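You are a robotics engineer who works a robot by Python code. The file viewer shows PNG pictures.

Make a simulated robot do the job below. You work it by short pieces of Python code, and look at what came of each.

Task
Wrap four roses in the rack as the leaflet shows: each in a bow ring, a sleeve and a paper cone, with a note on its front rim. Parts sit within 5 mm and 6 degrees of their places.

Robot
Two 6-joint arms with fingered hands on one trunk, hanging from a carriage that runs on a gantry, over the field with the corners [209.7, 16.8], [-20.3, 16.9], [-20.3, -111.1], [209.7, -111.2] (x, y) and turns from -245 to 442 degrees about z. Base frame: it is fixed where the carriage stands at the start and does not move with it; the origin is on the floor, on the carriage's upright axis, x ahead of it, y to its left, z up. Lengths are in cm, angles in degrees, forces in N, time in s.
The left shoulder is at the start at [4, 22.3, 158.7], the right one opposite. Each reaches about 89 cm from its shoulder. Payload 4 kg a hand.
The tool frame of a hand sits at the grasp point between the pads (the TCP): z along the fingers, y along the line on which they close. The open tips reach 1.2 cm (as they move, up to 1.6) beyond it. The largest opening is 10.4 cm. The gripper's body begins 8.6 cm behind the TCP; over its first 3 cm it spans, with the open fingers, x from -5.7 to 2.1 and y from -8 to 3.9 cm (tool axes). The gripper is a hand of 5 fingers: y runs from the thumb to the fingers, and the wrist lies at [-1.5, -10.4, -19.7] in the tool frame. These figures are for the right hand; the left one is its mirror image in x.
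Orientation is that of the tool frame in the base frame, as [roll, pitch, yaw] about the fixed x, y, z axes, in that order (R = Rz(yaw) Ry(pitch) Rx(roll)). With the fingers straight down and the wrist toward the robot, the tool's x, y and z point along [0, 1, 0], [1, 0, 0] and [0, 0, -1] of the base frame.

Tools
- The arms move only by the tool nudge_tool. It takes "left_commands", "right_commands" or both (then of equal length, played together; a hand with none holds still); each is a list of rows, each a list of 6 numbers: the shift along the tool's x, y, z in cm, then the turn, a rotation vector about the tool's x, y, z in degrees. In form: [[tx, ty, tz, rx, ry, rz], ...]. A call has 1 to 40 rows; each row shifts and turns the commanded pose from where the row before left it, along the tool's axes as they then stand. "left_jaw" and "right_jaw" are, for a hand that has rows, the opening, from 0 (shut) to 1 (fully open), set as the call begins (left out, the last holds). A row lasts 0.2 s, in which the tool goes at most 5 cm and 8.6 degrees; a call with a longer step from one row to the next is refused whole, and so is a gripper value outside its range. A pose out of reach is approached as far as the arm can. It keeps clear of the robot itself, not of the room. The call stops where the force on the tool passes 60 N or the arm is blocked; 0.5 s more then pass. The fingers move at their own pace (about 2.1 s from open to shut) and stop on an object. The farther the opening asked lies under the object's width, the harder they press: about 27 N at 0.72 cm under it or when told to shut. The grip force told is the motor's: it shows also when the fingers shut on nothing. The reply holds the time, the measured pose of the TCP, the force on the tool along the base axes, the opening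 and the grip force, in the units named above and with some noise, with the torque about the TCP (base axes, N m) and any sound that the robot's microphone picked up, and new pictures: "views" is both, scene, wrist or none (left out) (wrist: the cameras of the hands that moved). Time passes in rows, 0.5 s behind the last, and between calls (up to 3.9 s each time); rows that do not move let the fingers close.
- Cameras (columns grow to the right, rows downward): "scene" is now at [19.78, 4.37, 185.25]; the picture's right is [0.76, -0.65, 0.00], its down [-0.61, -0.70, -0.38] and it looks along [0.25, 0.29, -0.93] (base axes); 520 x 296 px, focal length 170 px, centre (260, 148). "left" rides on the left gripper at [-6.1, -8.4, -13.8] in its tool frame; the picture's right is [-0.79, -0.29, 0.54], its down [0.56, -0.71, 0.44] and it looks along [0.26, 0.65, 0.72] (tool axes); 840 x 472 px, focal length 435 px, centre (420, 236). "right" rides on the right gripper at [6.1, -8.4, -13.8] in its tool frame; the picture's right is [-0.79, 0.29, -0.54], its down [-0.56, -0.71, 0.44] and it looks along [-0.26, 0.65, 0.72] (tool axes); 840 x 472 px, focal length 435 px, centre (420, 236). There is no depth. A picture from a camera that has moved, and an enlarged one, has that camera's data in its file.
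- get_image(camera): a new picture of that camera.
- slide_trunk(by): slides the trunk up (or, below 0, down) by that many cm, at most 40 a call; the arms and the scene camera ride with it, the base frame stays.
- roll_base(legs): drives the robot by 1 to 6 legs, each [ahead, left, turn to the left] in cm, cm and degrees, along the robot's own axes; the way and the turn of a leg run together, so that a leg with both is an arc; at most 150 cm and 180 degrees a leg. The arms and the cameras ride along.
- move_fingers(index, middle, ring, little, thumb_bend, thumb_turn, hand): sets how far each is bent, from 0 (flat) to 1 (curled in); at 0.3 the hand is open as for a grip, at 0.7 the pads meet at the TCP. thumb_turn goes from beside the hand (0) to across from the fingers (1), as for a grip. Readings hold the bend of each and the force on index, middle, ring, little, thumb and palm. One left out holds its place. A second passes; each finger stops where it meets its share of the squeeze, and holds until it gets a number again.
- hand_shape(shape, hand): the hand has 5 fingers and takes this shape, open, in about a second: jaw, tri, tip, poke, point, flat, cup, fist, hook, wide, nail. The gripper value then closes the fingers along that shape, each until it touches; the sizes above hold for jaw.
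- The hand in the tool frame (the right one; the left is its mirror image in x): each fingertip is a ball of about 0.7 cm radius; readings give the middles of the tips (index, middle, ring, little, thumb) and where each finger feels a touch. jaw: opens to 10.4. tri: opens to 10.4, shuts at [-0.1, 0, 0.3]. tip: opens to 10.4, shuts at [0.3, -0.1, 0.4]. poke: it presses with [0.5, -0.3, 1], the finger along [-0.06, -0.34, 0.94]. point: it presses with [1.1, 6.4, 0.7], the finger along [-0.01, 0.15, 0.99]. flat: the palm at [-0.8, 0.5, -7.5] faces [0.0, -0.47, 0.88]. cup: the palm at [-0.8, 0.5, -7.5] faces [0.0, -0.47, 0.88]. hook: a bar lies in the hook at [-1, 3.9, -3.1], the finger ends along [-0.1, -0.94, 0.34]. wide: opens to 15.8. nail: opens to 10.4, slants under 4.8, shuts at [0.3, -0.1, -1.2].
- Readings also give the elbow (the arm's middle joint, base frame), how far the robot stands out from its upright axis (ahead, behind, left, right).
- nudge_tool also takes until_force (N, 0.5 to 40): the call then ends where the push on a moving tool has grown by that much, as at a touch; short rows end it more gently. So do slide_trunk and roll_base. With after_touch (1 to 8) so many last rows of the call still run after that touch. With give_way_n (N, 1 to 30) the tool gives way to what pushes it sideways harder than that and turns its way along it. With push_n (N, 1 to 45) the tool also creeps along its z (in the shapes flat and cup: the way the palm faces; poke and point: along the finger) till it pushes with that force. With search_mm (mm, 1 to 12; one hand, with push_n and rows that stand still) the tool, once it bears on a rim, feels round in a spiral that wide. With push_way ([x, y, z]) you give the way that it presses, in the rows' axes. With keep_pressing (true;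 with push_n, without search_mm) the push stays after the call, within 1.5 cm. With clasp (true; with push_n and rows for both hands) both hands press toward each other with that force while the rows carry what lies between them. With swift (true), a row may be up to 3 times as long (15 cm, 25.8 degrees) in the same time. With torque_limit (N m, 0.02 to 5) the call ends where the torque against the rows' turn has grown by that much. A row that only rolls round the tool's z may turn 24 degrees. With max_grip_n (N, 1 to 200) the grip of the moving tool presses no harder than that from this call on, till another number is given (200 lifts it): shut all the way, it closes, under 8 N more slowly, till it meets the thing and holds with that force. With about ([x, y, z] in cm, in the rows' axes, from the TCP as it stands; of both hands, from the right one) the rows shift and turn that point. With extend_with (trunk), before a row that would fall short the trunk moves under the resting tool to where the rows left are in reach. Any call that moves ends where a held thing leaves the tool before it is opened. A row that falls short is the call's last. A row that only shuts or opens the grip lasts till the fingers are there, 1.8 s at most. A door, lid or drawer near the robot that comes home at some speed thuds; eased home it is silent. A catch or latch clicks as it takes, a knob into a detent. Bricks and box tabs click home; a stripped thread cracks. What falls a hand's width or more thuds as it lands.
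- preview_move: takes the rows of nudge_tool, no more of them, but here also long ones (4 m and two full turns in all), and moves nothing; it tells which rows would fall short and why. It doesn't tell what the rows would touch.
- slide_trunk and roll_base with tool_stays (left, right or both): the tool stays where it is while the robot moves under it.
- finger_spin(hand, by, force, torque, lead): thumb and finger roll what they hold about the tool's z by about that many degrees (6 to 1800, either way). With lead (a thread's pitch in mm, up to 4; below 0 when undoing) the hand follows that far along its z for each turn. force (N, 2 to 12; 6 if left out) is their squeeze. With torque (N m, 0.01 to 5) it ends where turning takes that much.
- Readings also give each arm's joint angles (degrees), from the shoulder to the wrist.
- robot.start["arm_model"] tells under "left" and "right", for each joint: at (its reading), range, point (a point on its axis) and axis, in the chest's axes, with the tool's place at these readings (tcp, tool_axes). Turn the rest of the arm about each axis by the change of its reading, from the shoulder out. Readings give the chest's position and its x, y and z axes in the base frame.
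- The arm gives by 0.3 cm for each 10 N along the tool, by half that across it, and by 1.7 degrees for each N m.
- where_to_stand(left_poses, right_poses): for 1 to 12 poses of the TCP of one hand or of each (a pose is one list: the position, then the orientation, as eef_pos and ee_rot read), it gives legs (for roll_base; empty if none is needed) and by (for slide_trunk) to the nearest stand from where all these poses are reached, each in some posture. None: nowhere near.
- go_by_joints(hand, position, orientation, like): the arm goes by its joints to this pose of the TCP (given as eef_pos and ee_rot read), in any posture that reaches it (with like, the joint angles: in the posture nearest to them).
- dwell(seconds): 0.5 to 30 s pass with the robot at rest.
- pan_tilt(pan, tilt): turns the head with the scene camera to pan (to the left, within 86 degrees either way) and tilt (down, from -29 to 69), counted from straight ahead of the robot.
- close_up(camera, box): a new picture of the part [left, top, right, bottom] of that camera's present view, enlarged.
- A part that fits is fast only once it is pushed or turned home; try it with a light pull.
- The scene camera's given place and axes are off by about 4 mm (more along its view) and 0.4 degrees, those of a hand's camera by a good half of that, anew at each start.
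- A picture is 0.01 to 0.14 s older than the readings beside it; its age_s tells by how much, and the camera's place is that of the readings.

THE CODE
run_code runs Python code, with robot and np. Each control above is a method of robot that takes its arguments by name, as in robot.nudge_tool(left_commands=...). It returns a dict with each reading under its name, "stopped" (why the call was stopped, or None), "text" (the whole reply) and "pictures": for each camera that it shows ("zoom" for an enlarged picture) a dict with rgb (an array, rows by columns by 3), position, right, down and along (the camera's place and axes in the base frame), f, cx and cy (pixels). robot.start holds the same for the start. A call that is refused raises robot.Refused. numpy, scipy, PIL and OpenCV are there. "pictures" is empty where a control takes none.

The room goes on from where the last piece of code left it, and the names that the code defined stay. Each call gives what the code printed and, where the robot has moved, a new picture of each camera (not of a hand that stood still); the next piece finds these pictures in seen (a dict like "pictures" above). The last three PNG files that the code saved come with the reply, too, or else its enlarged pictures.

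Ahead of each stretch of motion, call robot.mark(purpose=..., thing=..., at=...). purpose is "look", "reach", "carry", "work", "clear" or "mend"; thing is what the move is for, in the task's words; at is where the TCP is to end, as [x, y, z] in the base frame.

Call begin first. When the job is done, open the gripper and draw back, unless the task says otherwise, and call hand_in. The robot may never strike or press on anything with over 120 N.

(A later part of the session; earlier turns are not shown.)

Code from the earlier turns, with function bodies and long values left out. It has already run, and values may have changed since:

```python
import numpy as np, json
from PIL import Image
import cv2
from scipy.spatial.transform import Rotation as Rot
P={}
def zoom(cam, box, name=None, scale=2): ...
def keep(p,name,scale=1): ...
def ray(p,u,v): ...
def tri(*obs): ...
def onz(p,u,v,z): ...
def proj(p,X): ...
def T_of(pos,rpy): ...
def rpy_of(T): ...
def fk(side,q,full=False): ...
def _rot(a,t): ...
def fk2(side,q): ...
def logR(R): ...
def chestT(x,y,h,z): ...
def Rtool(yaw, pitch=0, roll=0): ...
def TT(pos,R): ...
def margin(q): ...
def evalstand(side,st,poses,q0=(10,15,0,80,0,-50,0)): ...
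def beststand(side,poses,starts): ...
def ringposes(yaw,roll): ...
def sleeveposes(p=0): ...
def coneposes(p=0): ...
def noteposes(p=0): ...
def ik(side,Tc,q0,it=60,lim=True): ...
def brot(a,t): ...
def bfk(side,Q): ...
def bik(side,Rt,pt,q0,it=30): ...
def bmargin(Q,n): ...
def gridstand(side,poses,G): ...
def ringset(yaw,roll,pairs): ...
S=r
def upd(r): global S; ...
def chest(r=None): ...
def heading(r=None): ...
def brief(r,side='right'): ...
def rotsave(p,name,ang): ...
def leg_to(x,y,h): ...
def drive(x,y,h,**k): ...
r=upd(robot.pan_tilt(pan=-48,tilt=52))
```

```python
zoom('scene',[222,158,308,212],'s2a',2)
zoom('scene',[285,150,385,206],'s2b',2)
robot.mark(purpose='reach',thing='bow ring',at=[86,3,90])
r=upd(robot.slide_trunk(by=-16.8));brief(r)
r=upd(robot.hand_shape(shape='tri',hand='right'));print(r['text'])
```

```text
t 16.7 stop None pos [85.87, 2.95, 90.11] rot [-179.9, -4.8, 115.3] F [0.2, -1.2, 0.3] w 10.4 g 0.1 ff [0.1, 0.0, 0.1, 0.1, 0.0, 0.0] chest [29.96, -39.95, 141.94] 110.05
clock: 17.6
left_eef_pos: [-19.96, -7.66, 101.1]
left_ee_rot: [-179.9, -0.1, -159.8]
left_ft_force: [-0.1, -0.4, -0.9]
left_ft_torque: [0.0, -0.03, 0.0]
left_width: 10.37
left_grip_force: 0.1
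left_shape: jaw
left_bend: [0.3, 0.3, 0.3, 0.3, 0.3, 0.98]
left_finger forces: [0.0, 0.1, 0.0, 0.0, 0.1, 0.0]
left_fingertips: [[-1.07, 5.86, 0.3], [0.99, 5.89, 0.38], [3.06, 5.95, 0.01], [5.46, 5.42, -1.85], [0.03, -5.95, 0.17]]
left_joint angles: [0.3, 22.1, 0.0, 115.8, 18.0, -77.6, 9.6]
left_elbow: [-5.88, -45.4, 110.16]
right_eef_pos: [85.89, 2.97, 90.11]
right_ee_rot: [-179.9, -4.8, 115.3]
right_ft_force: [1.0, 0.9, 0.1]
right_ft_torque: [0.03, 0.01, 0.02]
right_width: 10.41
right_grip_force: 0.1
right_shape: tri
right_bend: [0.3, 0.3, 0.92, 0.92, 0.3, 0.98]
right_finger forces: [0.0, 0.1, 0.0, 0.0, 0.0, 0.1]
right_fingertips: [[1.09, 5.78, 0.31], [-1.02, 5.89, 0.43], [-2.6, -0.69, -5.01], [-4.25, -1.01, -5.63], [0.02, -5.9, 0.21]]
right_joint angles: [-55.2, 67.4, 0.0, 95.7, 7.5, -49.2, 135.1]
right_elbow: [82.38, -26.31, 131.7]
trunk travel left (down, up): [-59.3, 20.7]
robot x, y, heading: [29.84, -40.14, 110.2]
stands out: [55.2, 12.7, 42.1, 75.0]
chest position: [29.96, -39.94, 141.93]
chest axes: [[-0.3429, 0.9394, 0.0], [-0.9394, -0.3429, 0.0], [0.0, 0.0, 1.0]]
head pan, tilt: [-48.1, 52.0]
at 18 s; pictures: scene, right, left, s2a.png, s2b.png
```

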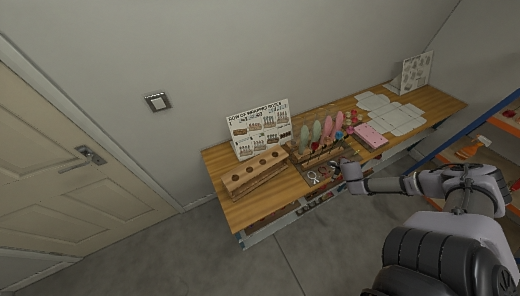

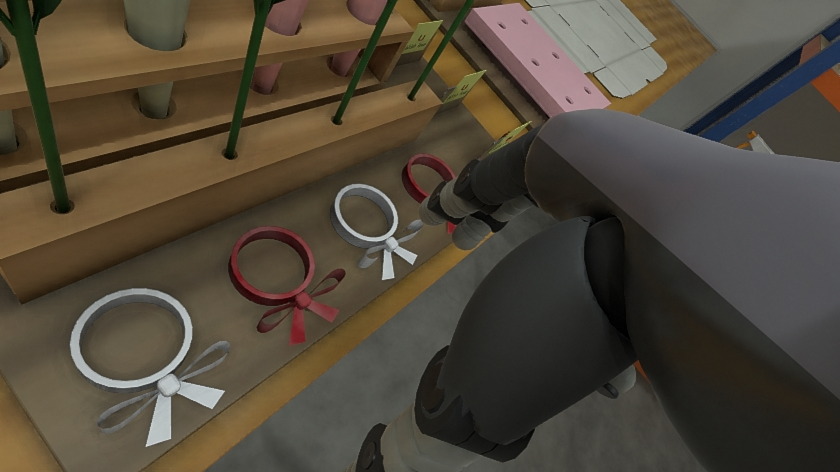

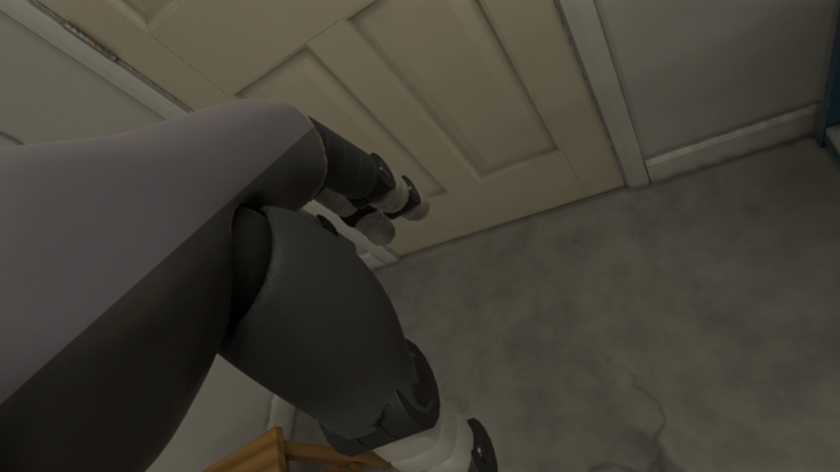

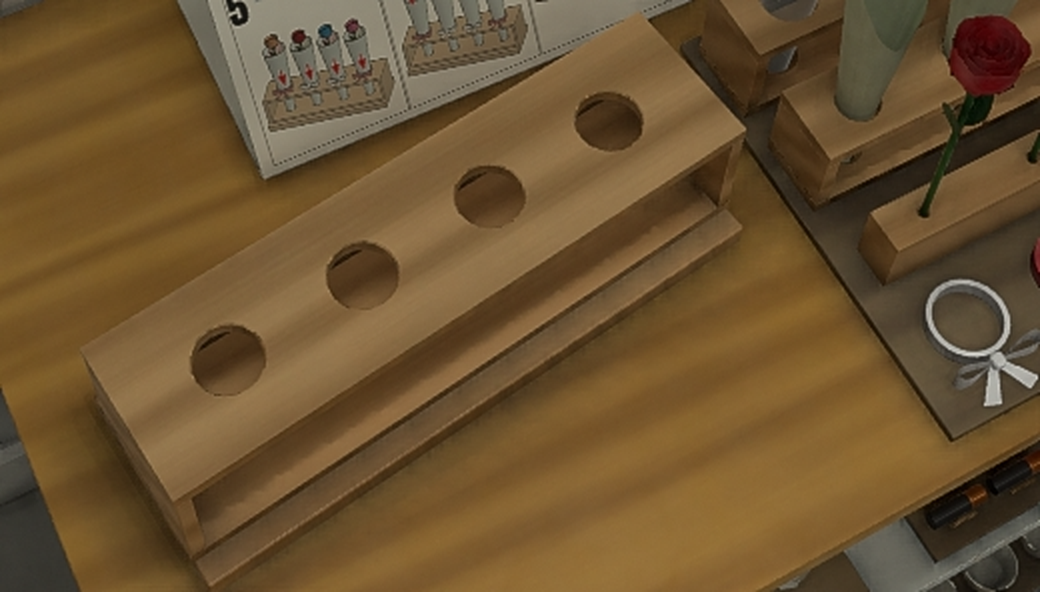

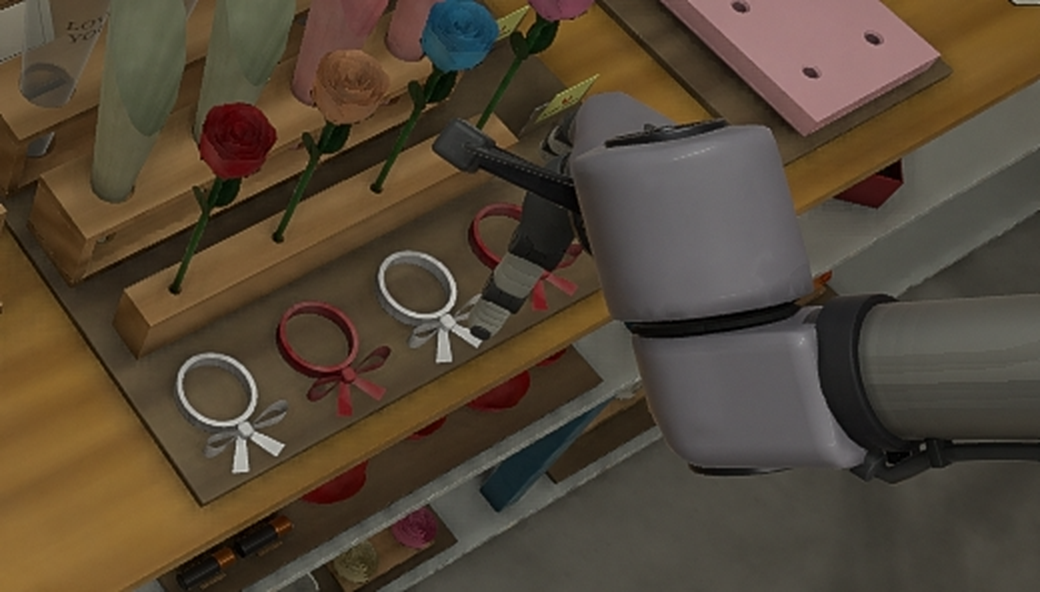

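```python
P['r3']=seen['right'];P['s3']=seen['scene']
for i in range(3):
    r=robot.get_image(camera='right');p=r['pictures']['right'];print(p['position'],p['along'],p['right'],r.get('right_eef_pos'),r.get('right_ee_rot'))
for i in range(3):
    r=robot.get_image(camera='scene');p=r['pictures']['scene'];print(p['position'],p['along'],p['right'])
print(r.keys())
zoom('right',[40,190,440,450],'r3a',1)
zoom('scene',[215,145,315,205],'s3a',2)
zoom('scene',[280,140,370,191],'s3b',2)
```

```text
[ 76.18   3.88 104.3 ] [ 0.6675  0.101  -0.7377] [ 0.6175 -0.6287  0.4727] None None
[ 76.18   3.88 104.3 ] [ 0.6675  0.101  -0.7377] [ 0.6175 -0.6287  0.4727] None None
[ 76.18   3.88 104.3 ] [ 0.6675  0.101  -0.7377] [ 0.6175 -0.6287  0.4727] None None
[ 28.07 -18.32 170.29] [ 0.289   0.5429 -0.7885] [ 0.8827 -0.4699  0.    ]
[ 28.07 -18.32 170.29] [ 0.289   0.5429 -0.7885] [ 0.8827 -0.4699  0.    ]
[ 28.07 -18.32 170.29] [ 0.289   0.5429 -0.7885] [ 0.8827 -0.4699  0.    ]
dict_keys(['stopped', 'text', 'taken', 'pictures'])
at 18 s; pictures: r3a.png, s3a.png, s3b.png
```

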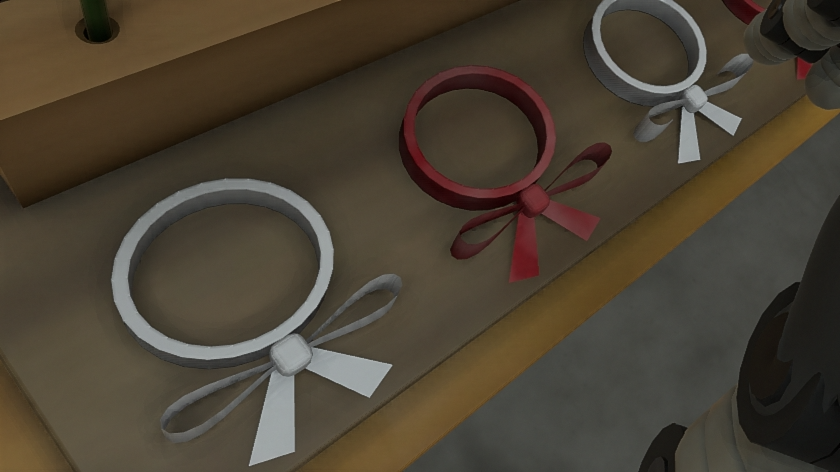

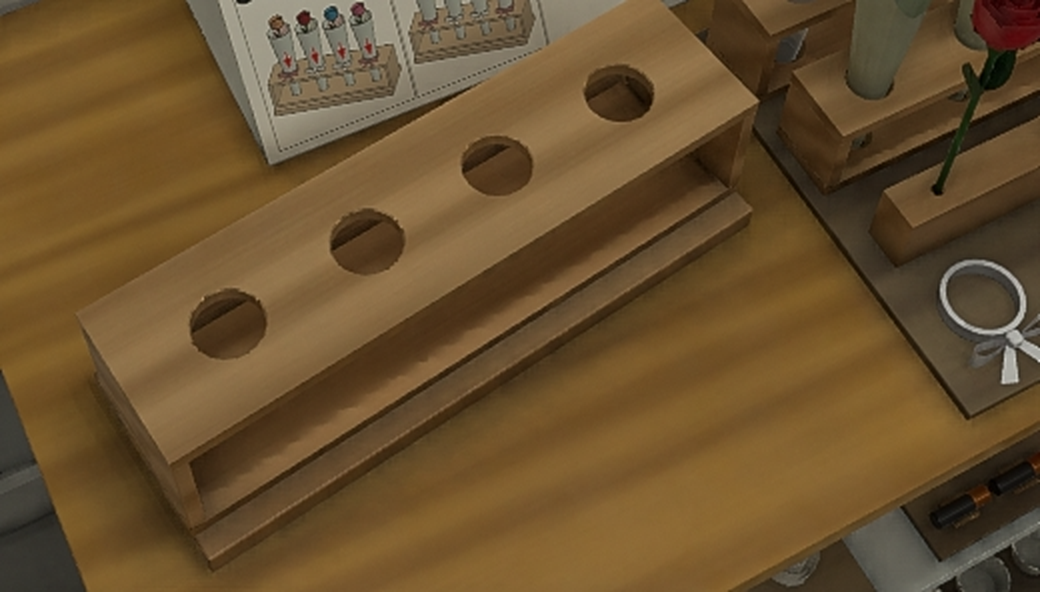

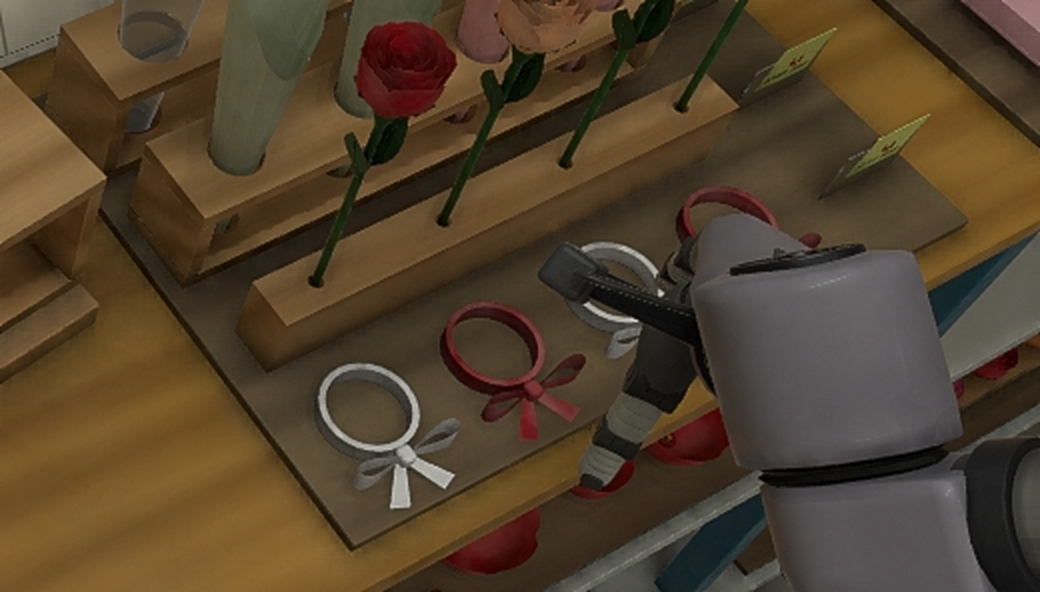

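```python
from scipy.optimize import least_squares
OBS={
'TC':[('s0a',405,564),('l0a',798,256),('r0',228,196),('s1d',54,375),('s2a',952,436),('s2b',203,501),('s3a',968,414),('s3b',352,546)],
'TCR':[('s0a',886,133),('s1d',989,543),('r2b',709,163),('s3b',968,223),('s0e',762,463)],
'K1':[('s0a',441,473),('l0a',704,223),('r0',238,138),('s1d',167,338),('r2a',259,379),('r3a',292,355),('s2b',245,429),('s3b',406,454)],
'K2':[('s0a',540,386),('s1d',344,371),('r2a',506,207),('r3a',535,201),('s2b',347,376),('s3b',533,391)],
'K3':[('s0a',634,300),('s1d',526,403),('r2a',692,77),('r2b',305,375),('r3a',695,98),('s2b',446,321)],
'T1a':[('r3a',370,397),('r2a',335,415),('s3b',445,488),('s1d',182,390),('s0a',474,494)],
'T1b':[('r3a',392,365),('r2a',357,383),('s3b',454,475),('s1d',202,384),('s0a',482,479)],
'T3a':[('r3a',678,163),('r2a',671,149),('r2b',281,461),('s1d',473,436),('s0a',628,348)],
'T3b':[('r3a',741,119),('r2a',749,92),('r2b',375,393),('s1d',561,451),('s0a',673,307)],
'H1':[('s0a',345,333),('l0a',561,272),('r0',149,37),('s1d',203,138),('r2a',84,96),('r3a',97,29),('s2b',176,289),('s3b',316,282)],
'H2':[('s0a',446,246),('l0a',493,205),('s1d',381,169),('r2c',351,373),('r3',230,154),('s3b',444,221),('s2b',279,238)],
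'H3':[('s0a',544,164),('l0a',436,149),('s1d',563,200),('r2b',173,106),('r3',337,121),('s3b',566,164)],
'H4':[('s0a',638,86),('l0a',387,100),('s1d',744,233),('r2b',370,11),('r3',412,97),('s3b',681,108)],
'BL':[('s0d',400,332),('s1c',93,121),('s2a',82,350),('s3a',77,315)],
'FL':[('s0d',476,399),('s1c',87,333),('s2a',175,499),('s3a',169,462)],
'FR':[('s0b',839,354),('l0',582,183),('s0d',713,134),('s1c',933,364),('s2a',746,131),('s3a',758,101),('s3b',106,178)],
'BR':[('s0b',684,236),('l0',511,238),('s1c',906,149),('s2a',641,12),('l0a',508,383)],
'LB':[('s0b',270,503),('s0d',448,207),('s1c',386,38),('s2a',266,178),('s3a',271,164)],
'RSb':[('r3a',23,207),('r2a',12,245),('s3b',269,371),('s0a',304,413),('l0a',624,329),('r0',134,107)],
'h4':[('s0b',684,376),('l0',581,248),('s0d',641,146),('s1c',783,250),('s2a',608,121),('s3a',619,93)],
'h3':[('s0b',574,493),('l0',642,311),('s0d',590,202),('s1c',596,243),('s2a',489,196),('s3a',497,166)],
'h2':[('l0',725,396),('s0d',535,259),('s1c',410,236),('s2a',362,275),('s3a',367,241)],
'h1':[('s0d',479,318),('s1c',224,229),('s2a',228,360),('s3a',228,324)],
}
CAL={'s':np.zeros(6),'r':np.zeros(6),'l':np.zeros(6)}
def campose(name,cal=None):
    p=P[name];c=(cal or CAL)[name[0]]
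    R=np.column_stack([p['right'],p['down'],p['along']]);u,_,vt=np.linalg.svd(R);R=u@vt
    return np.array(p['position'])+R@c[:3], R@Rot.from_rotvec(np.radians(c[3:])).as_matrix()
def ray(name,u,v):
    p=P[name];o,R=campose(name);d=R@np.array([(u-p['cx'])/p['f'],(v-p['cy'])/p['f'],1]);return o,d/np.linalg.norm(d)
def proj(name,X,cal=None,cp=None):
    p=P[name];o,R=cp or campose(name,cal);d=(np.array(X,float)-o)@R
    return np.stack([p['cx']+p['f']*d[...,0]/d[...,2],p['cy']+p['f']*d[...,1]/d[...,2]],-1)
EXTRA=[]
def bundle(verbose=True):
    global CAL,PT
    names=list(OBS);X0=np.array([tri(*OBS[n])[0] for n in names]);views=sorted({o[0] for n in names for o in OBS[n]}|{e[0] for e in EXTRA})
    def res(x,det=False):
        cal={'s':x[:6],'r':x[6:12],'l':x[12:18]};X=x[18:].reshape(-1,3);out=[];cp={v:campose(v,cal) for v in views};lab=[]
        for n,Xi in zip(names,X):
            for v,a,b in OBS[n]:
                sig=np.hypot(1.3,P[v]['f']*0.0007)
                out+=list((proj(v,Xi,cp=cp[v])-[a,b])/sig);lab.append((n,v))
        for v,a,b,Xi,sg in EXTRA:
            out+=list((proj(v,Xi,cp=cp[v])-[a,b])/sg);lab.append(('X',v))
        if det: return lab,np.array(out).reshape(-1,2)
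        return np.r_[out,x[:6]/[.3,.3,.5,.3,.3,.3],x[6:12]/.2,x[12:18]/.2]
    s=least_squares(res,np.r_[CAL['s'],CAL['r'],CAL['l'],X0.ravel()],loss='soft_l1')
    CAL={'s':s.x[:6],'r':s.x[6:12],'l':s.x[12:18]};PT=dict(zip(names,s.x[18:].reshape(-1,3)))
    cov=np.linalg.inv(s.jac.T@s.jac);sd=np.sqrt(np.diag(cov))
    lab,e=res(s.x,True);print('rms',np.sqrt((e**2).mean()),[(l,np.round(x,1).tolist()) for l,x in zip(lab,e) if np.abs(x).max()>2.2])
    for i,k in enumerate(CAL): print(k,np.round(CAL[k],2),np.round(sd[6*i:6*i+6],2))
    if verbose:
        for i,n in enumerate(names): print(n,np.round(PT[n],2),np.round(sd[18+3*i:21+3*i],2))
bundle()
```

```text
rms 5.6398304180092245 [(('BR', 's0b'), [23.3, 0.4]), (('BR', 'l0'), [14.1, -40.8]), (('BR', 's1c'), [-0.3, 8.0]), (('BR', 's2a'), [-5.1, -12.2]), (('BR', 'l0a'), [-75.5, 1.5])]
s [ 0.    0.03  0.44 -0.19  0.11 -0.41] [0.17 0.18 0.15 0.07 0.09 0.1 ]
r [ 0.08  0.12  0.14  0.19 -0.14  0.39] [0.09 0.08 0.15 0.1  0.09 0.12]
l [-0.34 -0.01  0.45  0.05 -0.01 -0.02] [0.21 0.15 0.2  0.15 0.17 0.16]
TC [75.09  5.93 76.81] [0.14 0.09 0.27]
TCR [119.74   5.64  76.01] [0.5  0.16 0.54]
K1 [80.01  8.32 78.22] [0.1  0.08 0.19]
K2 [88.52  8.23 78.1 ] [0.16 0.1  0.28]
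K3 [96.89  8.18 78.33] [0.19 0.12 0.29]
T1a [81.14  6.16 77.17] [0.12 0.09 0.25]
T1b [82.09  6.54 77.19] [0.12 0.09 0.24]
T3a [94.86  6.44 77.33] [0.19 0.11 0.32]
T3b [99.05  6.39 77.24] [0.21 0.12 0.33]
H1 [80.08 17.39 82.25] [0.09 0.09 0.17]
H2 [88.58 17.33 82.21] [0.12 0.11 0.19]
H3 [97.08 17.28 82.18] [0.14 0.13 0.2 ]
H4 [105.46  17.15  82.28] [0.19 0.14 0.22]
BL [29.98 30.35 87.96] [0.08 0.22 0.51]
FL [31.31 19.65 88.98] [0.07 0.16 0.49]
FR [70.91 24.98 88.11] [0.14 0.13 0.27]
BR [ 64.5   29.83 101.15] [0.23 0.17 0.43]
LB [45.39 41.75 76.59] [0.12 0.25 0.54]
RSb [77.09 15.95 77.41] [0.09 0.09 0.18]
h4 [63.74 29.31 88.26] [0.14 0.14 0.32]
h3 [54.87 28.2  88.14] [0.11 0.12 0.33]
h2 [45.93 27.07 88.22] [0.08 0.12 0.32]
h1 [37.07 26.   87.99] [0.08 0.19 0.49]
at 18 s; pictures: none, as the robot has not moved
```

```python
OBS['BR']=OBS['BR'][:-1];OBS['FR'].append(('l0a',508,383))
bundle()
def tool(r=None,side='right'):
    r=r or S;return T_of(r[side+'_eef_pos'],r[side+'_ee_rot'])
def tips(r=None,side='right'):
    r=r or S;T=tool(r,side);return np.array(r[side+'_fingertips'])@T[:3,:3].T+T[:3,3]
def circ(c,rad,n=72,R=None):
    a=np.linspace(0,2*np.pi,n+1);d=np.c_[rad*np.cos(a),rad*np.sin(a),0*a]
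    return np.array(c)+(d if R is None else d@R.T)
def draw(name,curves=(),pts=(),balls=(),out='o.png',crop=None,sc=1):
    im=P[name]['rgb'].copy()
    x0,y0=0,0
    if crop: x0,y0=crop[:2];im=im[crop[1]:crop[3],crop[0]:crop[2]].copy()
    if sc!=1: im=cv2.resize(im,None,fx=sc,fy=sc,interpolation=cv2.INTER_CUBIC)
    f=lambda X:((proj(name,X)-[x0,y0])*sc-0.5)
    for c in curves: cv2.polylines(im,[np.round(f(c)*16).astype(np.int32)],False,(0,255,255),1,cv2.LINE_AA,4)
    for p in pts: cv2.drawMarker(im,tuple(np.round(f(p)).astype(int).tolist()),(255,255,0),cv2.MARKER_CROSS,9,1)
    o,R=campose(name)
    for p in balls:
        rr=0.7*P[name]['f']*sc/((p-o)@R[:,2]);cv2.circle(im,tuple(np.round(f(p)*16).astype(int).tolist()),int(rr*16),(0,255,0),1,cv2.LINE_AA,4)
    Image.fromarray(im).save(out)
zoom('right',[390,150,590,280],'r3b',1)
draw('r3b',balls=tips(),out='a.png');draw('s3b',balls=tips(),pts=[campose('r3')[0]],out='b.png',crop=[480,200,780,540],sc=2)
```

```text
rms 0.4474432635195018 []
s [-0.   -0.01  0.44 -0.2   0.12 -0.4 ] [0.16 0.17 0.15 0.07 0.09 0.1 ]
r [ 0.08  0.12  0.13  0.19 -0.14  0.4 ] [0.09 0.08 0.15 0.1  0.09 0.12]
l [-0.27 -0.04  0.42  0.03 -0.08 -0.01] [0.2  0.15 0.19 0.14 0.17 0.15]
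TC [75.09  5.94 76.82] [0.14 0.09 0.27]
TCR [119.76   5.64  76.01] [0.5  0.16 0.54]
K1 [80.01  8.32 78.23] [0.1  0.08 0.18]
K2 [88.51  8.24 78.11] [0.16 0.1  0.28]
K3 [96.89  8.18 78.34] [0.19 0.12 0.29]
T1a [81.14  6.16 77.18] [0.12 0.09 0.25]
T1b [82.09  6.55 77.21] [0.12 0.09 0.24]
T3a [94.86  6.44 77.34] [0.19 0.11 0.32]
T3b [99.05  6.39 77.25] [0.21 0.12 0.33]
H1 [80.08 17.39 82.26] [0.09 0.09 0.17]
H2 [88.58 17.33 82.22] [0.12 0.11 0.19]
H3 [97.08 17.28 82.19] [0.14 0.12 0.2 ]
H4 [105.46  17.16  82.29] [0.19 0.14 0.22]
BL [29.98 30.35 87.99] [0.08 0.22 0.51]
FL [31.31 19.66 89.  ] [0.07 0.16 0.48]
FR [70.85 24.94 88.23] [0.11 0.1  0.21]
BR [69.42 35.17 88.71] [0.25 0.24 0.58]
LB [45.39 41.75 76.61] [0.12 0.25 0.53]
RSb [77.09 15.95 77.42] [0.09 0.09 0.18]
h4 [63.73 29.31 88.31] [0.14 0.13 0.32]
h3 [54.85 28.18 88.2 ] [0.1  0.12 0.32]
h2 [45.92 27.06 88.29] [0.08 0.12 0.31]
h1 [37.06 26.01 88.02] [0.08 0.19 0.49]
at 18 s; pictures: r3b.png, a.png, b.png
```

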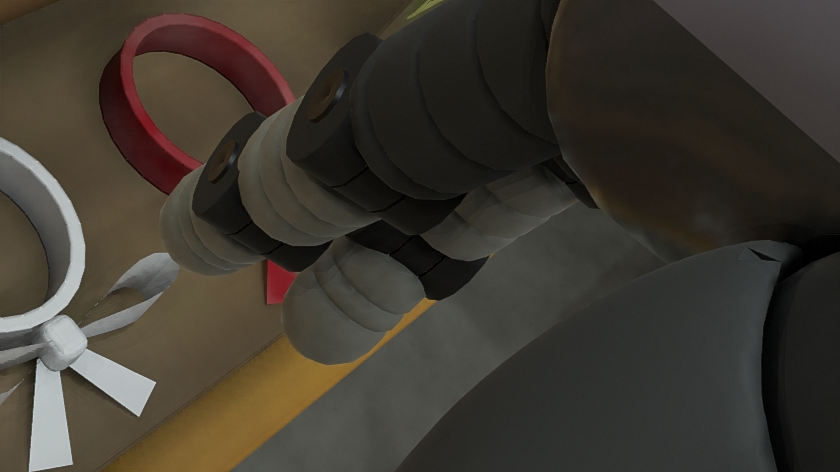

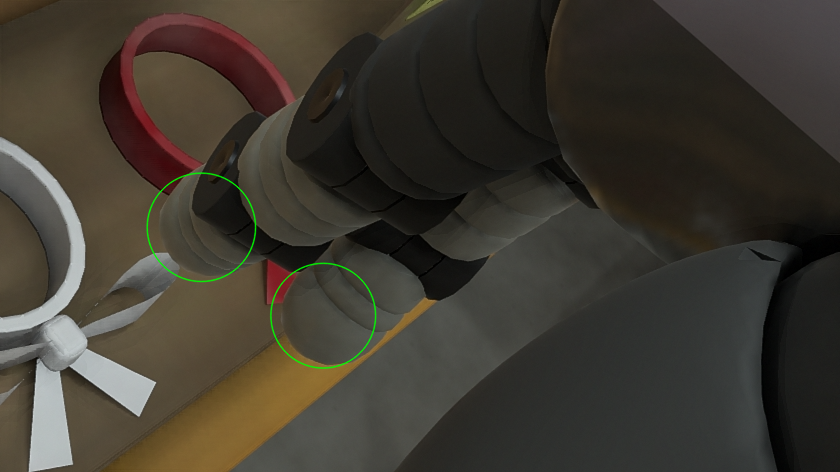

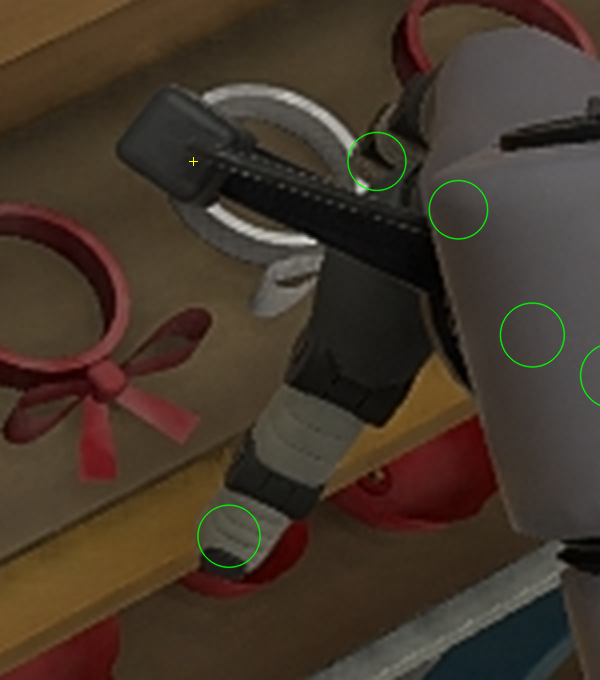

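```python
from scipy.ndimage import map_coordinates, gaussian_filter
def edgepts(name,X,win,sign=0,chan=None,sig=0.8,Xn=None,minq=0.35):
    # X: 3D polyline; search along 2D normals; sign>0: brighter toward Xn side
    im=P[name]['rgb'].astype(float)
    g=im@np.array(chan if chan is not None else [.33,.33,.33]);g=gaussian_filter(g,sig)
    uv=proj(name,X);t=np.gradient(uv,axis=0);n=np.c_[t[:,1],-t[:,0]];n/=np.linalg.norm(n,axis=1)[:,None]
    if Xn is not None:
        d=proj(name,Xn)-uv;n*=np.sign((d*n).sum(1))[:,None]
    s=np.arange(-win,win+.01,.25);pp=uv[:,None]+s[None,:,None]*n[:,None]
    ok=(pp[...,0].min(1)>1)&(pp[...,1].min(1)>1)&(pp[...,0].max(1)<g.shape[1]-2)&(pp[...,1].max(1)<g.shape[0]-2)
    v=map_coordinates(g,[pp[...,1]-.5,pp[...,0]-.5],order=3,mode='nearest');d=np.gradient(v,axis=1)*4
    d=np.abs(d) if sign==0 else d*sign
    k=d.argmax(1);q=d.max(1);ok&=(k>0)&(k<len(s)-1)
    if ok.sum()==0: return np.zeros(0,int),np.zeros((0,2)),np.zeros((0,2))
    ok&=q>minq*np.median(q[ok])
    i=np.where(ok)[0];return i,pp[i,k[i]],n[i]
def fitcircle(views,c,rad,wins=(0.25,0.12,0.07),sign=0,chan=None,fixz=False,fixr=False,ang=None,n=90,verbose=True):
    x=np.r_[c,rad].astype(float);a=np.linspace(0,2*np.pi,n,endpoint=False) if ang is None else np.radians(np.linspace(ang[0],ang[1],n))
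    C=lambda x,dr=0:x[:3]+np.c_[(x[3]+dr)*np.cos(a),(x[3]+dr)*np.sin(a),0*a]
    x0=x.copy()
    for w in wins:
        E=[]
        for v in views:
            dist=np.linalg.norm(campose(v)[0]-x[:3]);px=P[v]['f']/dist
            i,pt,nn=edgepts(v,C(x),max(2,w*px),sign,chan,Xn=C(x,0.2),sig=0.8 if v[0]!='s' else 1.3);E.append((v,i,pt,nn,px,campose(v)))
        def res(x):
            o=[((proj(v,C(x)[i],cp=cp)-pt)*nn).sum(1)/px/(0.02 if v[0]!='s' else 0.05) for v,i,pt,nn,px,cp in E]
            return np.concatenate(o+[[(x[2]-x0[2])*(1e4 if fixz else .3),(x[3]-x0[3])*(1e4 if fixr else .3)]])
        s=least_squares(res,x,loss='soft_l1');x=s.x
    if verbose: print(views,np.round(x,2),'n',[len(e[1]) for e in E],'med',round(float(np.median(np.abs(s.fun))),2))
    return x
x=fitcircle(['r2a','r3a','s3b','s0a','s1d','l0a'],[80.05,11.3,78.4],2.6,sign=-1)
xi=fitcircle(['r2a','r3a','s3b','s0a','s1d','l0a'],[80.05,11.3,78.4],2.25,sign=1)
x3=fitcircle(['r2a','r2b','r3a','s0a','s1d'],[97,11.2,78.4],2.6,sign=-1)
red=[1,-.5,-.3]
x2=fitcircle(['r2a','r3a','s3b','s0a','s1d'],[88.5,11.25,78.4],2.6,sign=-1,chan=red,ang=(-50,110))
x4=fitcircle(['r2b','r3b','s0a','s1d'],[105.5,11.15,78.4],2.6,sign=-1,chan=red,ang=(-50,110))
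draw('r3a',curves=[circ(x[:3],x[3]),circ(xi[:3],xi[3]),circ(x2[:3],x2[3]),circ(x3[:3],x3[3]),circ(np.r_[x2[:2],77.2],x2[3]),circ(np.r_[x3[:2],77.2],x3[3])],out='a.png',crop=[0,0,840,472],sc=1.5)
```

```text
['r2a', 'r3a', 's3b', 's0a', 's1d', 'l0a'] [80.04 11.43 78.34  2.61] n [90, 86, 90, 90, 90, 90] med 0.55
['r2a', 'r3a', 's3b', 's0a', 's1d', 'l0a'] [80.04 11.43 78.33  2.26] n [90, 78, 90, 90, 90, 90] med 0.5
['r2a', 'r2b', 'r3a', 's0a', 's1d'] [96.96 11.28 78.44  2.6 ] n [51, 90, 68, 90, 90] med 0.34
['r2a', 'r3a', 's3b', 's0a', 's1d'] [88.5  11.34 78.46  2.59] n [90, 90, 90, 90, 90] med 0.32
['r2b', 'r3b', 's0a', 's1d'] [105.46  11.21  78.38   2.6 ] n [90, 78, 90, 90] med 0.65
at 18 s; pictures: a.png
```

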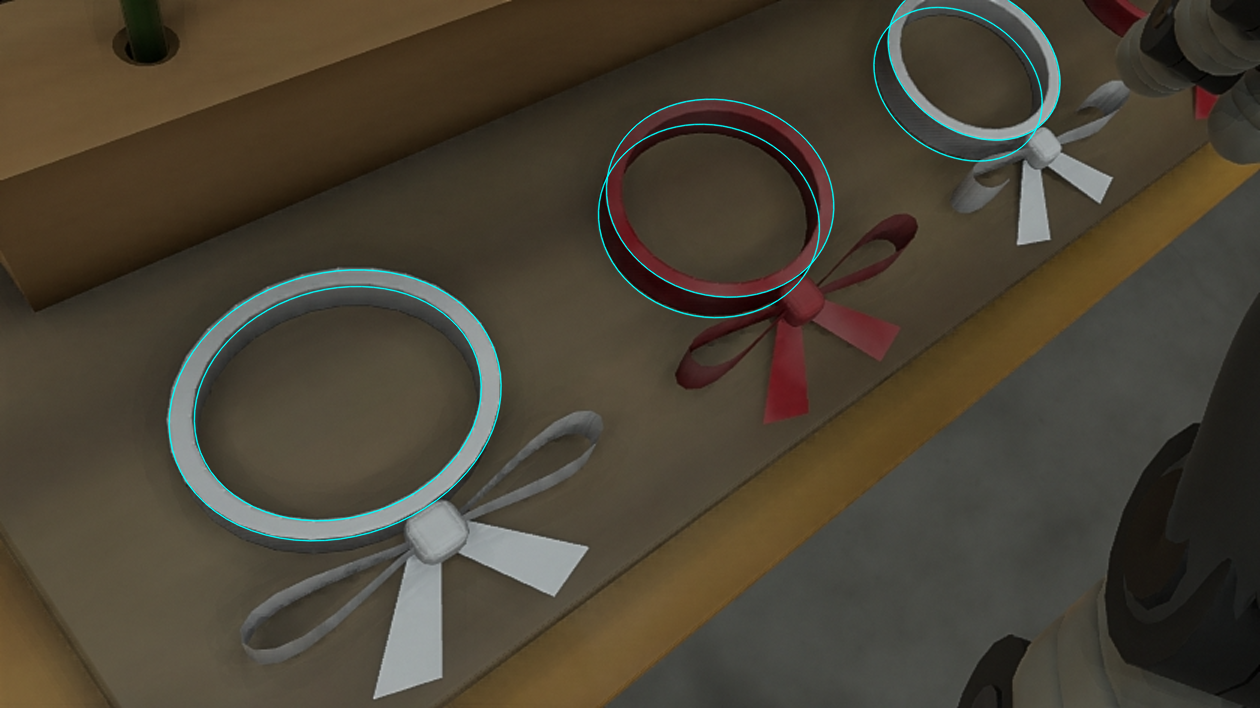

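```python
H=[]
for i,k in enumerate(['h1','h2','h3','h4']):
    vs=['s0d','s1c','s2a','s3a']+(['l0'] if i else [])
    H.append(fitcircle(vs,np.r_[PT[k][:2],88.25],2.1,sign=1))
H=np.array(H);print(np.degrees(np.arctan2(H[3,1]-H[0,1],H[3,0]-H[0,0])),np.linalg.norm(np.diff(H[:,:2],axis=0),axis=1))
for v in ['s1c','s3a']:
    draw(v,curves=[circ(h[:3],h[3]) for h in H],out=v+'o.png')
for k in ['BL','FL','FR','BR']:
    print(k,[onz(v,a,b,88.25)[:2].tolist() for v,a,b in OBS[k]])
```

```text
['s0d', 's1c', 's2a', 's3a'] [37.06 25.93 88.12  2.11] n [90, 81, 90, 90] med 0.51
['s0d', 's1c', 's2a', 's3a', 'l0'] [45.99 27.07 88.1   2.12] n [90, 85, 86, 90, 80] med 0.54
['s0d', 's1c', 's2a', 's3a', 'l0'] [54.92 28.21 88.08  2.11] n [90, 86, 89, 90, 90] med 0.57
['s0d', 's1c', 's2a', 's3a', 'l0'] [63.79 29.31 88.21  2.08] n [88, 90, 90, 90, 88] med 0.56
7.2025641419952935 [9.00484654 9.00089805 8.93592172]
BL [[29.91, 30.19], [29.96, 30.31], [30.01, 30.22], [29.99, 30.19]]
FL [[31.42, 19.77], [31.27, 19.83], [31.4, 19.97], [31.31, 19.99]]
FR [[70.85, 24.96], [70.78, 24.94], [71.03, 25.29], [70.93, 24.93], [70.78, 24.86], [70.82, 24.96], [70.82, 24.91], [70.83, 24.91]]
BR [[69.56, 35.36], [69.85, 35.08], [69.64, 35.46], [69.62, 35.29]]
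at 18 s; pictures: s1co.png, s3ao.png
```

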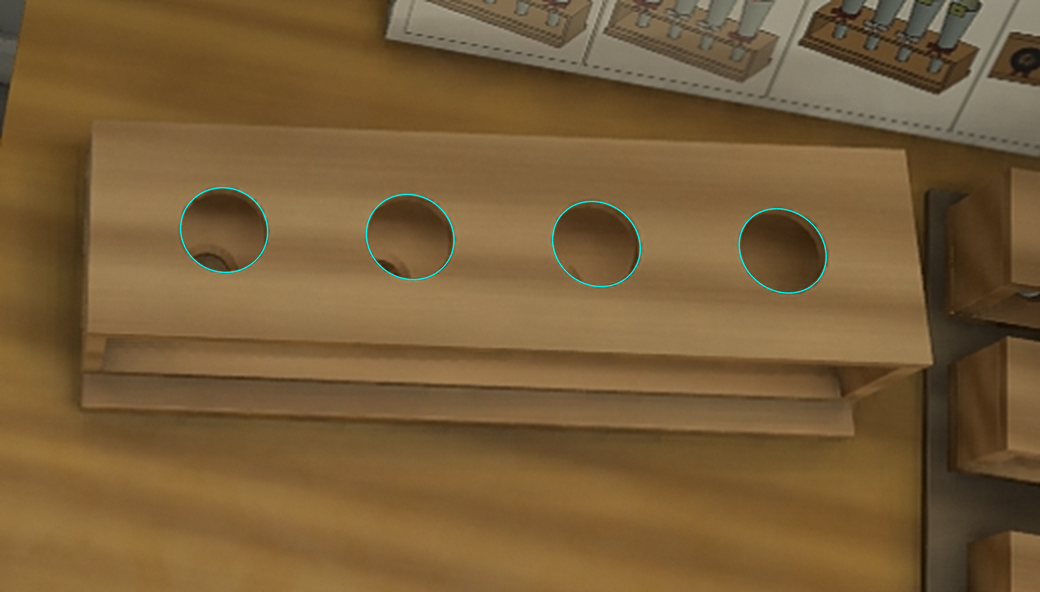

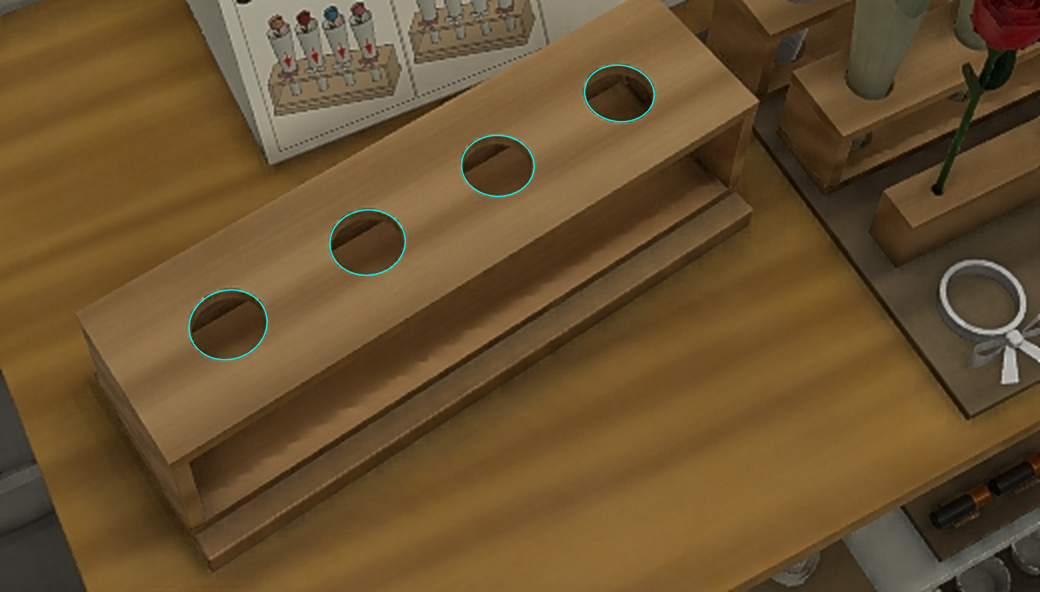

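```python
RY=7.25;RC=np.array([50.44,27.63]);RU=np.array([np.cos(np.radians(RY)),np.sin(np.radians(RY))]);RV=np.array([-RU[1],RU[0]]);RZ=88.15
HOLE=[RC+RU*9*(i-1.5) for i in range(4)]
RING=[np.array([80.04+8.48*i,11.43-0.074*i]) for i in range(4)]
print('leaf',tri(('r2c',60,323),('s3b',349,135),('s1d',316,82)),'head',tri(('r2c',100,205),('s3b',408,55),('s1d',428,76)))
def interp(A,B,s):
    return TT(A[:3,3]+(B[:3,3]-A[:3,3])*s,A[:3,:3]@Rot.from_rotvec(logR(A[:3,:3].T@B[:3,:3])*s).as_matrix())
def dist(A,B): return max(np.linalg.norm(A[:3,3]-B[:3,3]),np.degrees(np.linalg.norm(logR(A[:3,:3].T@B[:3,:3])))*0.56)
def mkpath(T0,wps,acc=1.3):
    # wps: (pose, speed cm/row on the way to it, blend radius at it)
    Ts=[T0]+[w[0] for w in wps];L=[dist(a,b) for a,b in zip(Ts,Ts[1:])];D=[T0];V=[wps[0][1]];prev=T0
    for i,(T,v,b) in enumerate(wps):
        if i<len(wps)-1 and b>0:
            b1=min(b,L[i]*(1 if i==0 else .5));b2=min(b,L[i+1]*(1 if i==len(wps)-2 else .5))
            A=interp(T,Ts[i],b1/max(L[i],1e-6));B=interp(T,Ts[i+2],b2/max(L[i+1],1e-6))
        else: A=B=T
        n=int(dist(prev,A)/.2)+1
        for s in np.arange(1,n+1)/n: D.append(interp(prev,A,s));V.append(v)
        if A is not B:
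            n=int((b1+b2)/.2)+1
            for s in np.arange(1,n+1)/n: D.append(interp(interp(A,T,s),interp(T,B,s),s));V.append(v+(wps[i+1][1]-v)*s)
        prev=B
    ds=np.array([dist(a,b) for a,b in zip(D,D[1:])]);V=np.array(V,float);V[0]=V[-1]=min(.35,V[-1])
    for i in range(1,len(V)): V[i]=min(V[i],np.sqrt(V[i-1]**2+2*acc*ds[i-1]))
    for i in range(len(V)-2,-1,-1): V[i]=min(V[i],np.sqrt(V[i+1]**2+2*acc*ds[i]))
    t=np.r_[0,np.cumsum(ds/((V[1:]+V[:-1])/2))];n=max(1,int(np.ceil(t[-1])));out=[]
    for tk in np.arange(1,n+1)*t[-1]/n:
        j=min(np.searchsorted(t,tk-1e-9),len(t)-1);j=max(j,1);out.append(interp(D[j-1],D[j],(tk-t[j-1])/max(t[j]-t[j-1],1e-9)))
    out[-1]=wps[-1][0];return out
def torows(T0,Ts):
    rows=[]
    for T in Ts:
        rows.append(np.round(np.r_[T0[:3,:3].T@(T[:3,3]-T0[:3,3]),np.degrees(logR(T0[:3,:3].T@T[:3,:3]))],4).tolist());T0=T
    return rows
# obstacles as point clouds
from scipy.spatial import cKDTree
def cyl(c,z0,z1,r0,r1,top=False):
    o=[circ([c[0],c[1],z],r0+(r1-r0)*(z-z0)/(z1-z0),28) for z in np.linspace(z0,z1,int((z1-z0)/.6)+2)]
    if top: o+=[circ([c[0],c[1],z1],r,20) for r in np.arange(0,r1,.6)]
    return np.vstack(o)
def quad(a,b,c,step=.7):
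    a,b,c=map(lambda x:np.array(x,float),(a,b,c));s,t=np.meshgrid(np.linspace(0,1,int(np.linalg.norm(b-a)/step)+2),np.linspace(0,1,int(np.linalg.norm(c-a)/step)+2))
    return a+s.reshape(-1,1)*(b-a)+t.reshape(-1,1)*(c-a)
def box(c,u,hl,hw,z0,z1):
    u=np.array(u,float);v=np.array([-u[1],u[0]]);k=[np.array(c)+u*hl*i+v*hw*j for i,j in [(-1,-1),(1,-1),(1,1),(-1,1)]]
    return np.vstack([quad([*k[0],z1],[*k[1],z1],[*k[3],z1])]+[quad([*k[i],z0],[*k[(i+1)%4],z0],[*k[i],z1]) for i in range(4)])
ROSE=[np.array([80.08+8.48*i,17.39-0.074*i]) for i in range(4)]
CONE=[np.array([80.15+8.48*i,25.3-0.074*i]) for i in range(4)]
SLV=[np.array([80.2+8.48*i,33.4-0.074*i]) for i in range(4)]
OB={'rack':box(RC,RU,20,5.2,77,RZ),'rosestand':box([92.8,17.3],[1,0],15.7,1.4,77,82.2),'conestand':box([92.8,25.2],[1,0],16.5,2.6,77,85.3),'slvstand':box([92.8,33.3],[1,0],16.5,2.6,77,85.3),
 'leaflet':quad([45.4,41.7,76.7],[87,40.3,76.7],[45.8,54,104])}
for i in range(4):
    OB['rose%d'%i]=np.vstack([cyl(ROSE[i],82,92,.3,.3),cyl(ROSE[i],91,97,1,2.2),cyl(ROSE[i],97,102.5,2.4,2.4,True)])
    OB['cone%d'%i]=cyl(CONE[i],85,104,1.6,3.4);OB['slv%d'%i]=cyl(SLV[i],85,103.5,1.8,3.8)
HS=[(6.4,-9.2,-14.7,1.9),(4,-8.5,-15,1.2),(2,-8,-15,1.5),(-1.5,-7.1,-15.3,3.6),(-1.5,-10.4,-19.7,5.2)]+[(x,y,z,2.3) for x in(-3.5,-1.8,-.1) for y,z in[(-4.5,-12.5),(-2,-11),(0,-9.7),(1.8,-8.3)]]+[(0,-4.5,-8.5,2.2),(0,-5,-5,1.4),(1,4.3,-4,1.1),(-1,4.3,-4,1.1),(-3,2.5,-4,1.3),(-4.8,2,-4.5,1.2)]
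HS=np.array(HS)
def check(Ts,skip=(),held=None,C=None,q=None,side='right',quiet=False):
    Ci=np.linalg.inv(chest() if C is None else C);q=np.array(S[side+'_joint angles'] if q is None else q);Q=[];worst=0
    trees={k:cKDTree(v) for k,v in OB.items() if k not in skip};best={}
    for n,T in enumerate(Ts):
        q,e=ik(side,Ci@T,q);Q.append(q);worst=max(worst,e)
        _,pts,_=fk2(side,q);pts=(np.linalg.inv(Ci)@np.c_[pts,np.ones(7)].T).T[:,:3]
        wc=pts[4]+(pts[4]-pts[3])*0;a=fk2(side,q)[2][4];a=np.linalg.inv(Ci)[:3,:3]@a*(1 if side=='right' else -1)
        arm=np.array([[*(pts[4]+a*s),4.2 if s<17 else 5.2] for s in(0,5,10,15,21)]+[[*pts[3],6]])
        hs=HS*([1,1,1,1] if side=='right' else [-1,1,1,1])
        sp={'hand':np.c_[hs[:,:3]@T[:3,:3].T+T[:3,3],hs[:,3]],'arm':arm}
        if held is not None: sp['held']=np.c_[held[:,:3]@T[:3,:3].T+T[:3,3],held[:,3]]
        for nm,s in sp.items():
            for k,t in trees.items():
                d=t.query(s[:,:3])[0]-s[:,3];j=d.argmin()
                if d[j]<best.get((nm,k),(99,))[0]: best[(nm,k)]=(round(float(d[j]),1),n,int(j))
    Q=np.array(Q);mg=min(margin(q) for q in Q)
    if not quiet: print('rows',len(Ts),'ikerr',round(worst,2),'margin',round(mg),'maxstep',np.round(np.abs(np.diff(Q,axis=0)).max()) if len(Q)>1 else 0,'qend',np.round(Q[-1]).tolist(),'near',sorted([(v,k) for k,v in best.items() if v[0]<2.0])[:6])
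    return worst,mg,Q
def run(Ts,side='right',jaw=None,**k):
    a={side+'_commands':torows(tool(side=side),Ts)}
    if jaw is not None: a[side+'_jaw']=jaw
    r=upd(robot.nudge_tool(**a,**k));brief(r,side);return r
def preview(Ts,side='right'):
    print(robot.preview_move(**{side+'_commands':torows(tool(side=side),Ts)})['text'][:600])
RR=Rtool(25,0,5)
Tp=TT([*RING[1]+[0,-0.6],81.2],RR)
Ts=mkpath(tool(),[(Tp,2.5,0)]);check(Ts+[TT([*RING[1],78.9],RR)]);preview(Ts)
```

```text
leaf (array([78.84, 18.12, 95.09]), [0.03, 0.09, 0.09]) head (array([ 80.42,  17.9 , 100.46]), [0.1, 0.09, 0.1])
rows 8 ikerr 0.01 margin 15 maxstep 10.0 qend [-5.0, 38.0, 0.0, 48.0, 1.0, -37.0, 92.0] near [((1.2, 7, 19), ('hand', 'rosestand'))]
every row is in reach
right fingertips at the last pose, as now bent (base frame): [[93.3, 14.2, 80.9], [94.3, 12.4, 80.6], [89.2, 7.7, 85.9], [89.6, 6.1, 86.3], [83.2, 8.3, 80.9]]
at 18 s; pictures: scene
```

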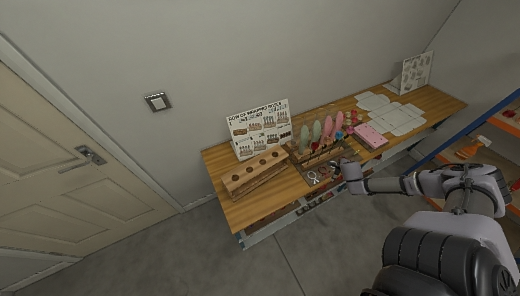

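```python
robot.mark(purpose='reach',thing='red bow ring',at=[*RING[1],78.9])
r=run(Ts,jaw=0.64);print(r['right_fingertips']);print(np.round(tips(),2))
zoom('right',[200,130,620,400],'r4a',1)
```

```text
t 19.6 stop None pos [88.57, 10.79, 80.94] rot [180.0, -5.1, 114.9] F [0.1, 0.4, 0.5] w 6.74 g 0.0 ff [0.0, 0.0, 0.0, 0.1, 0.0, 0.0] chest [29.97, -39.94, 141.93] 110.06
[[0.92, 4.11, 0.42], [-1.03, 4.11, 0.49], [-2.54, -0.71, -5.52], [-4.18, -1.12, -6.2], [0.01, -4.23, 0.28]]
[[91.9  13.39 80.6 ]
 [92.71 11.63 80.36]
 [89.2   7.75 86.21]
 [89.54  6.04 86.74]
 [84.72  9.04 80.66]]
at 20 s; pictures: scene, right, r4a.png
```

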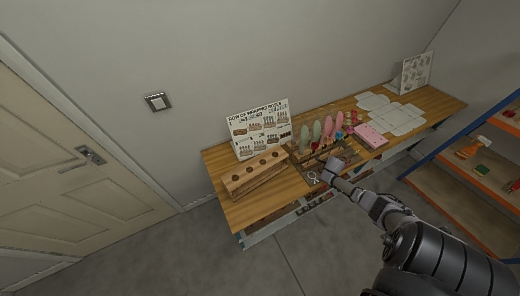

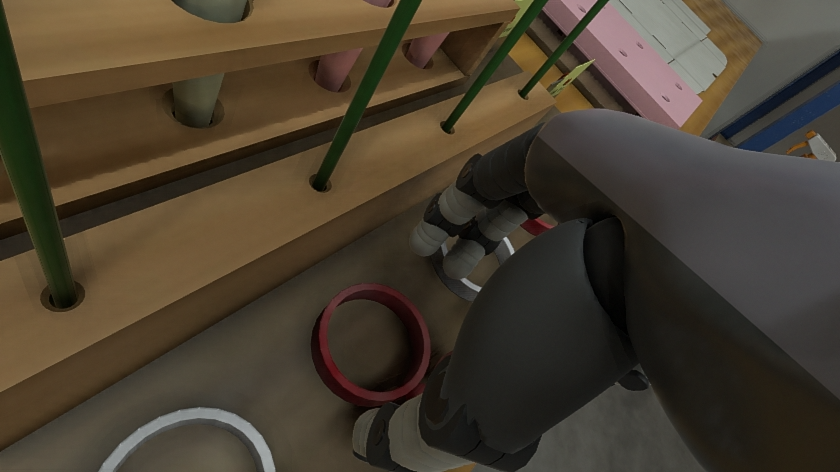

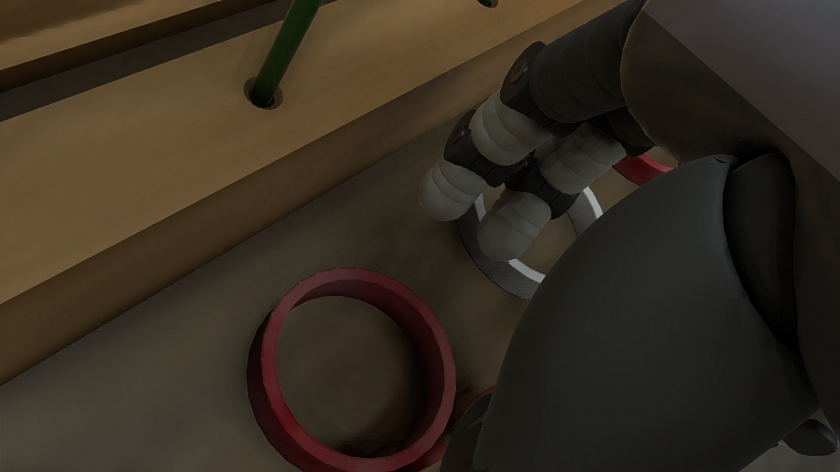

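```python
P['r4']=seen['right']
x=fitcircle(['r4a','r3a','r2a'],[*RING[1],78.4],2.6,sign=-1,chan=red,ang=(-10,110),fixr=True)
x=fitcircle(['r4a'],[*RING[1],78.4],2.6,sign=-1,chan=red,ang=(-10,130),fixr=True,fixz=True)
print(proj('r4',PT['H1']),proj('r4',PT['H2']),proj('r4',PT['H3']))
RR=Rtool(25,1.5,2.5)
Tg=TT([*RING[1],78.47],RR)
Ts=mkpath(tool(),[(TT([*RING[1],79.8],RR),.8,.8),(Tg,.5,0)]);check(Ts)
if np.linalg.norm(x[:2]-RING[1])<.25:
    r=run(Ts,until_force=5);print(np.round(tips(),2))
```

```text
['r4a', 'r3a', 'r2a'] [88.48 11.32 78.47  2.6 ] n [84, 90, 90] med 0.79
['r4a'] [88.45 11.32 78.4   2.6 ] n [90] med 0.3
[ 59.58616849 294.22384651] [320.82095524 181.02580198] [448.28118771 125.65770277]
rows 5 ikerr 0.0 margin 23 maxstep 3.0 qend [-3.0, 37.0, 0.0, 45.0, -3.0, -38.0, 92.0] near [((1.0, 4, 19), ('hand', 'rosestand')), ((1.9, 0, 0), ('hand', 'rose0'))]
t 21.1 stop None pos [88.4, 11.27, 78.55] rot [178.4, -2.6, 115.0] F [0.1, -0.1, 1.1] w 6.74 g 0.1 ff [0.1, 0.0, 0.0, 0.1, 0.0, 0.1] chest [29.96, -39.94, 141.93] 110.05
[[91.74 13.86 78.29]
 [92.56 12.09 78.13]
 [88.79  8.38 83.93]
 [89.11  6.69 84.52]
 [84.56  9.51 78.15]]
at 21 s; pictures: scene, right
```

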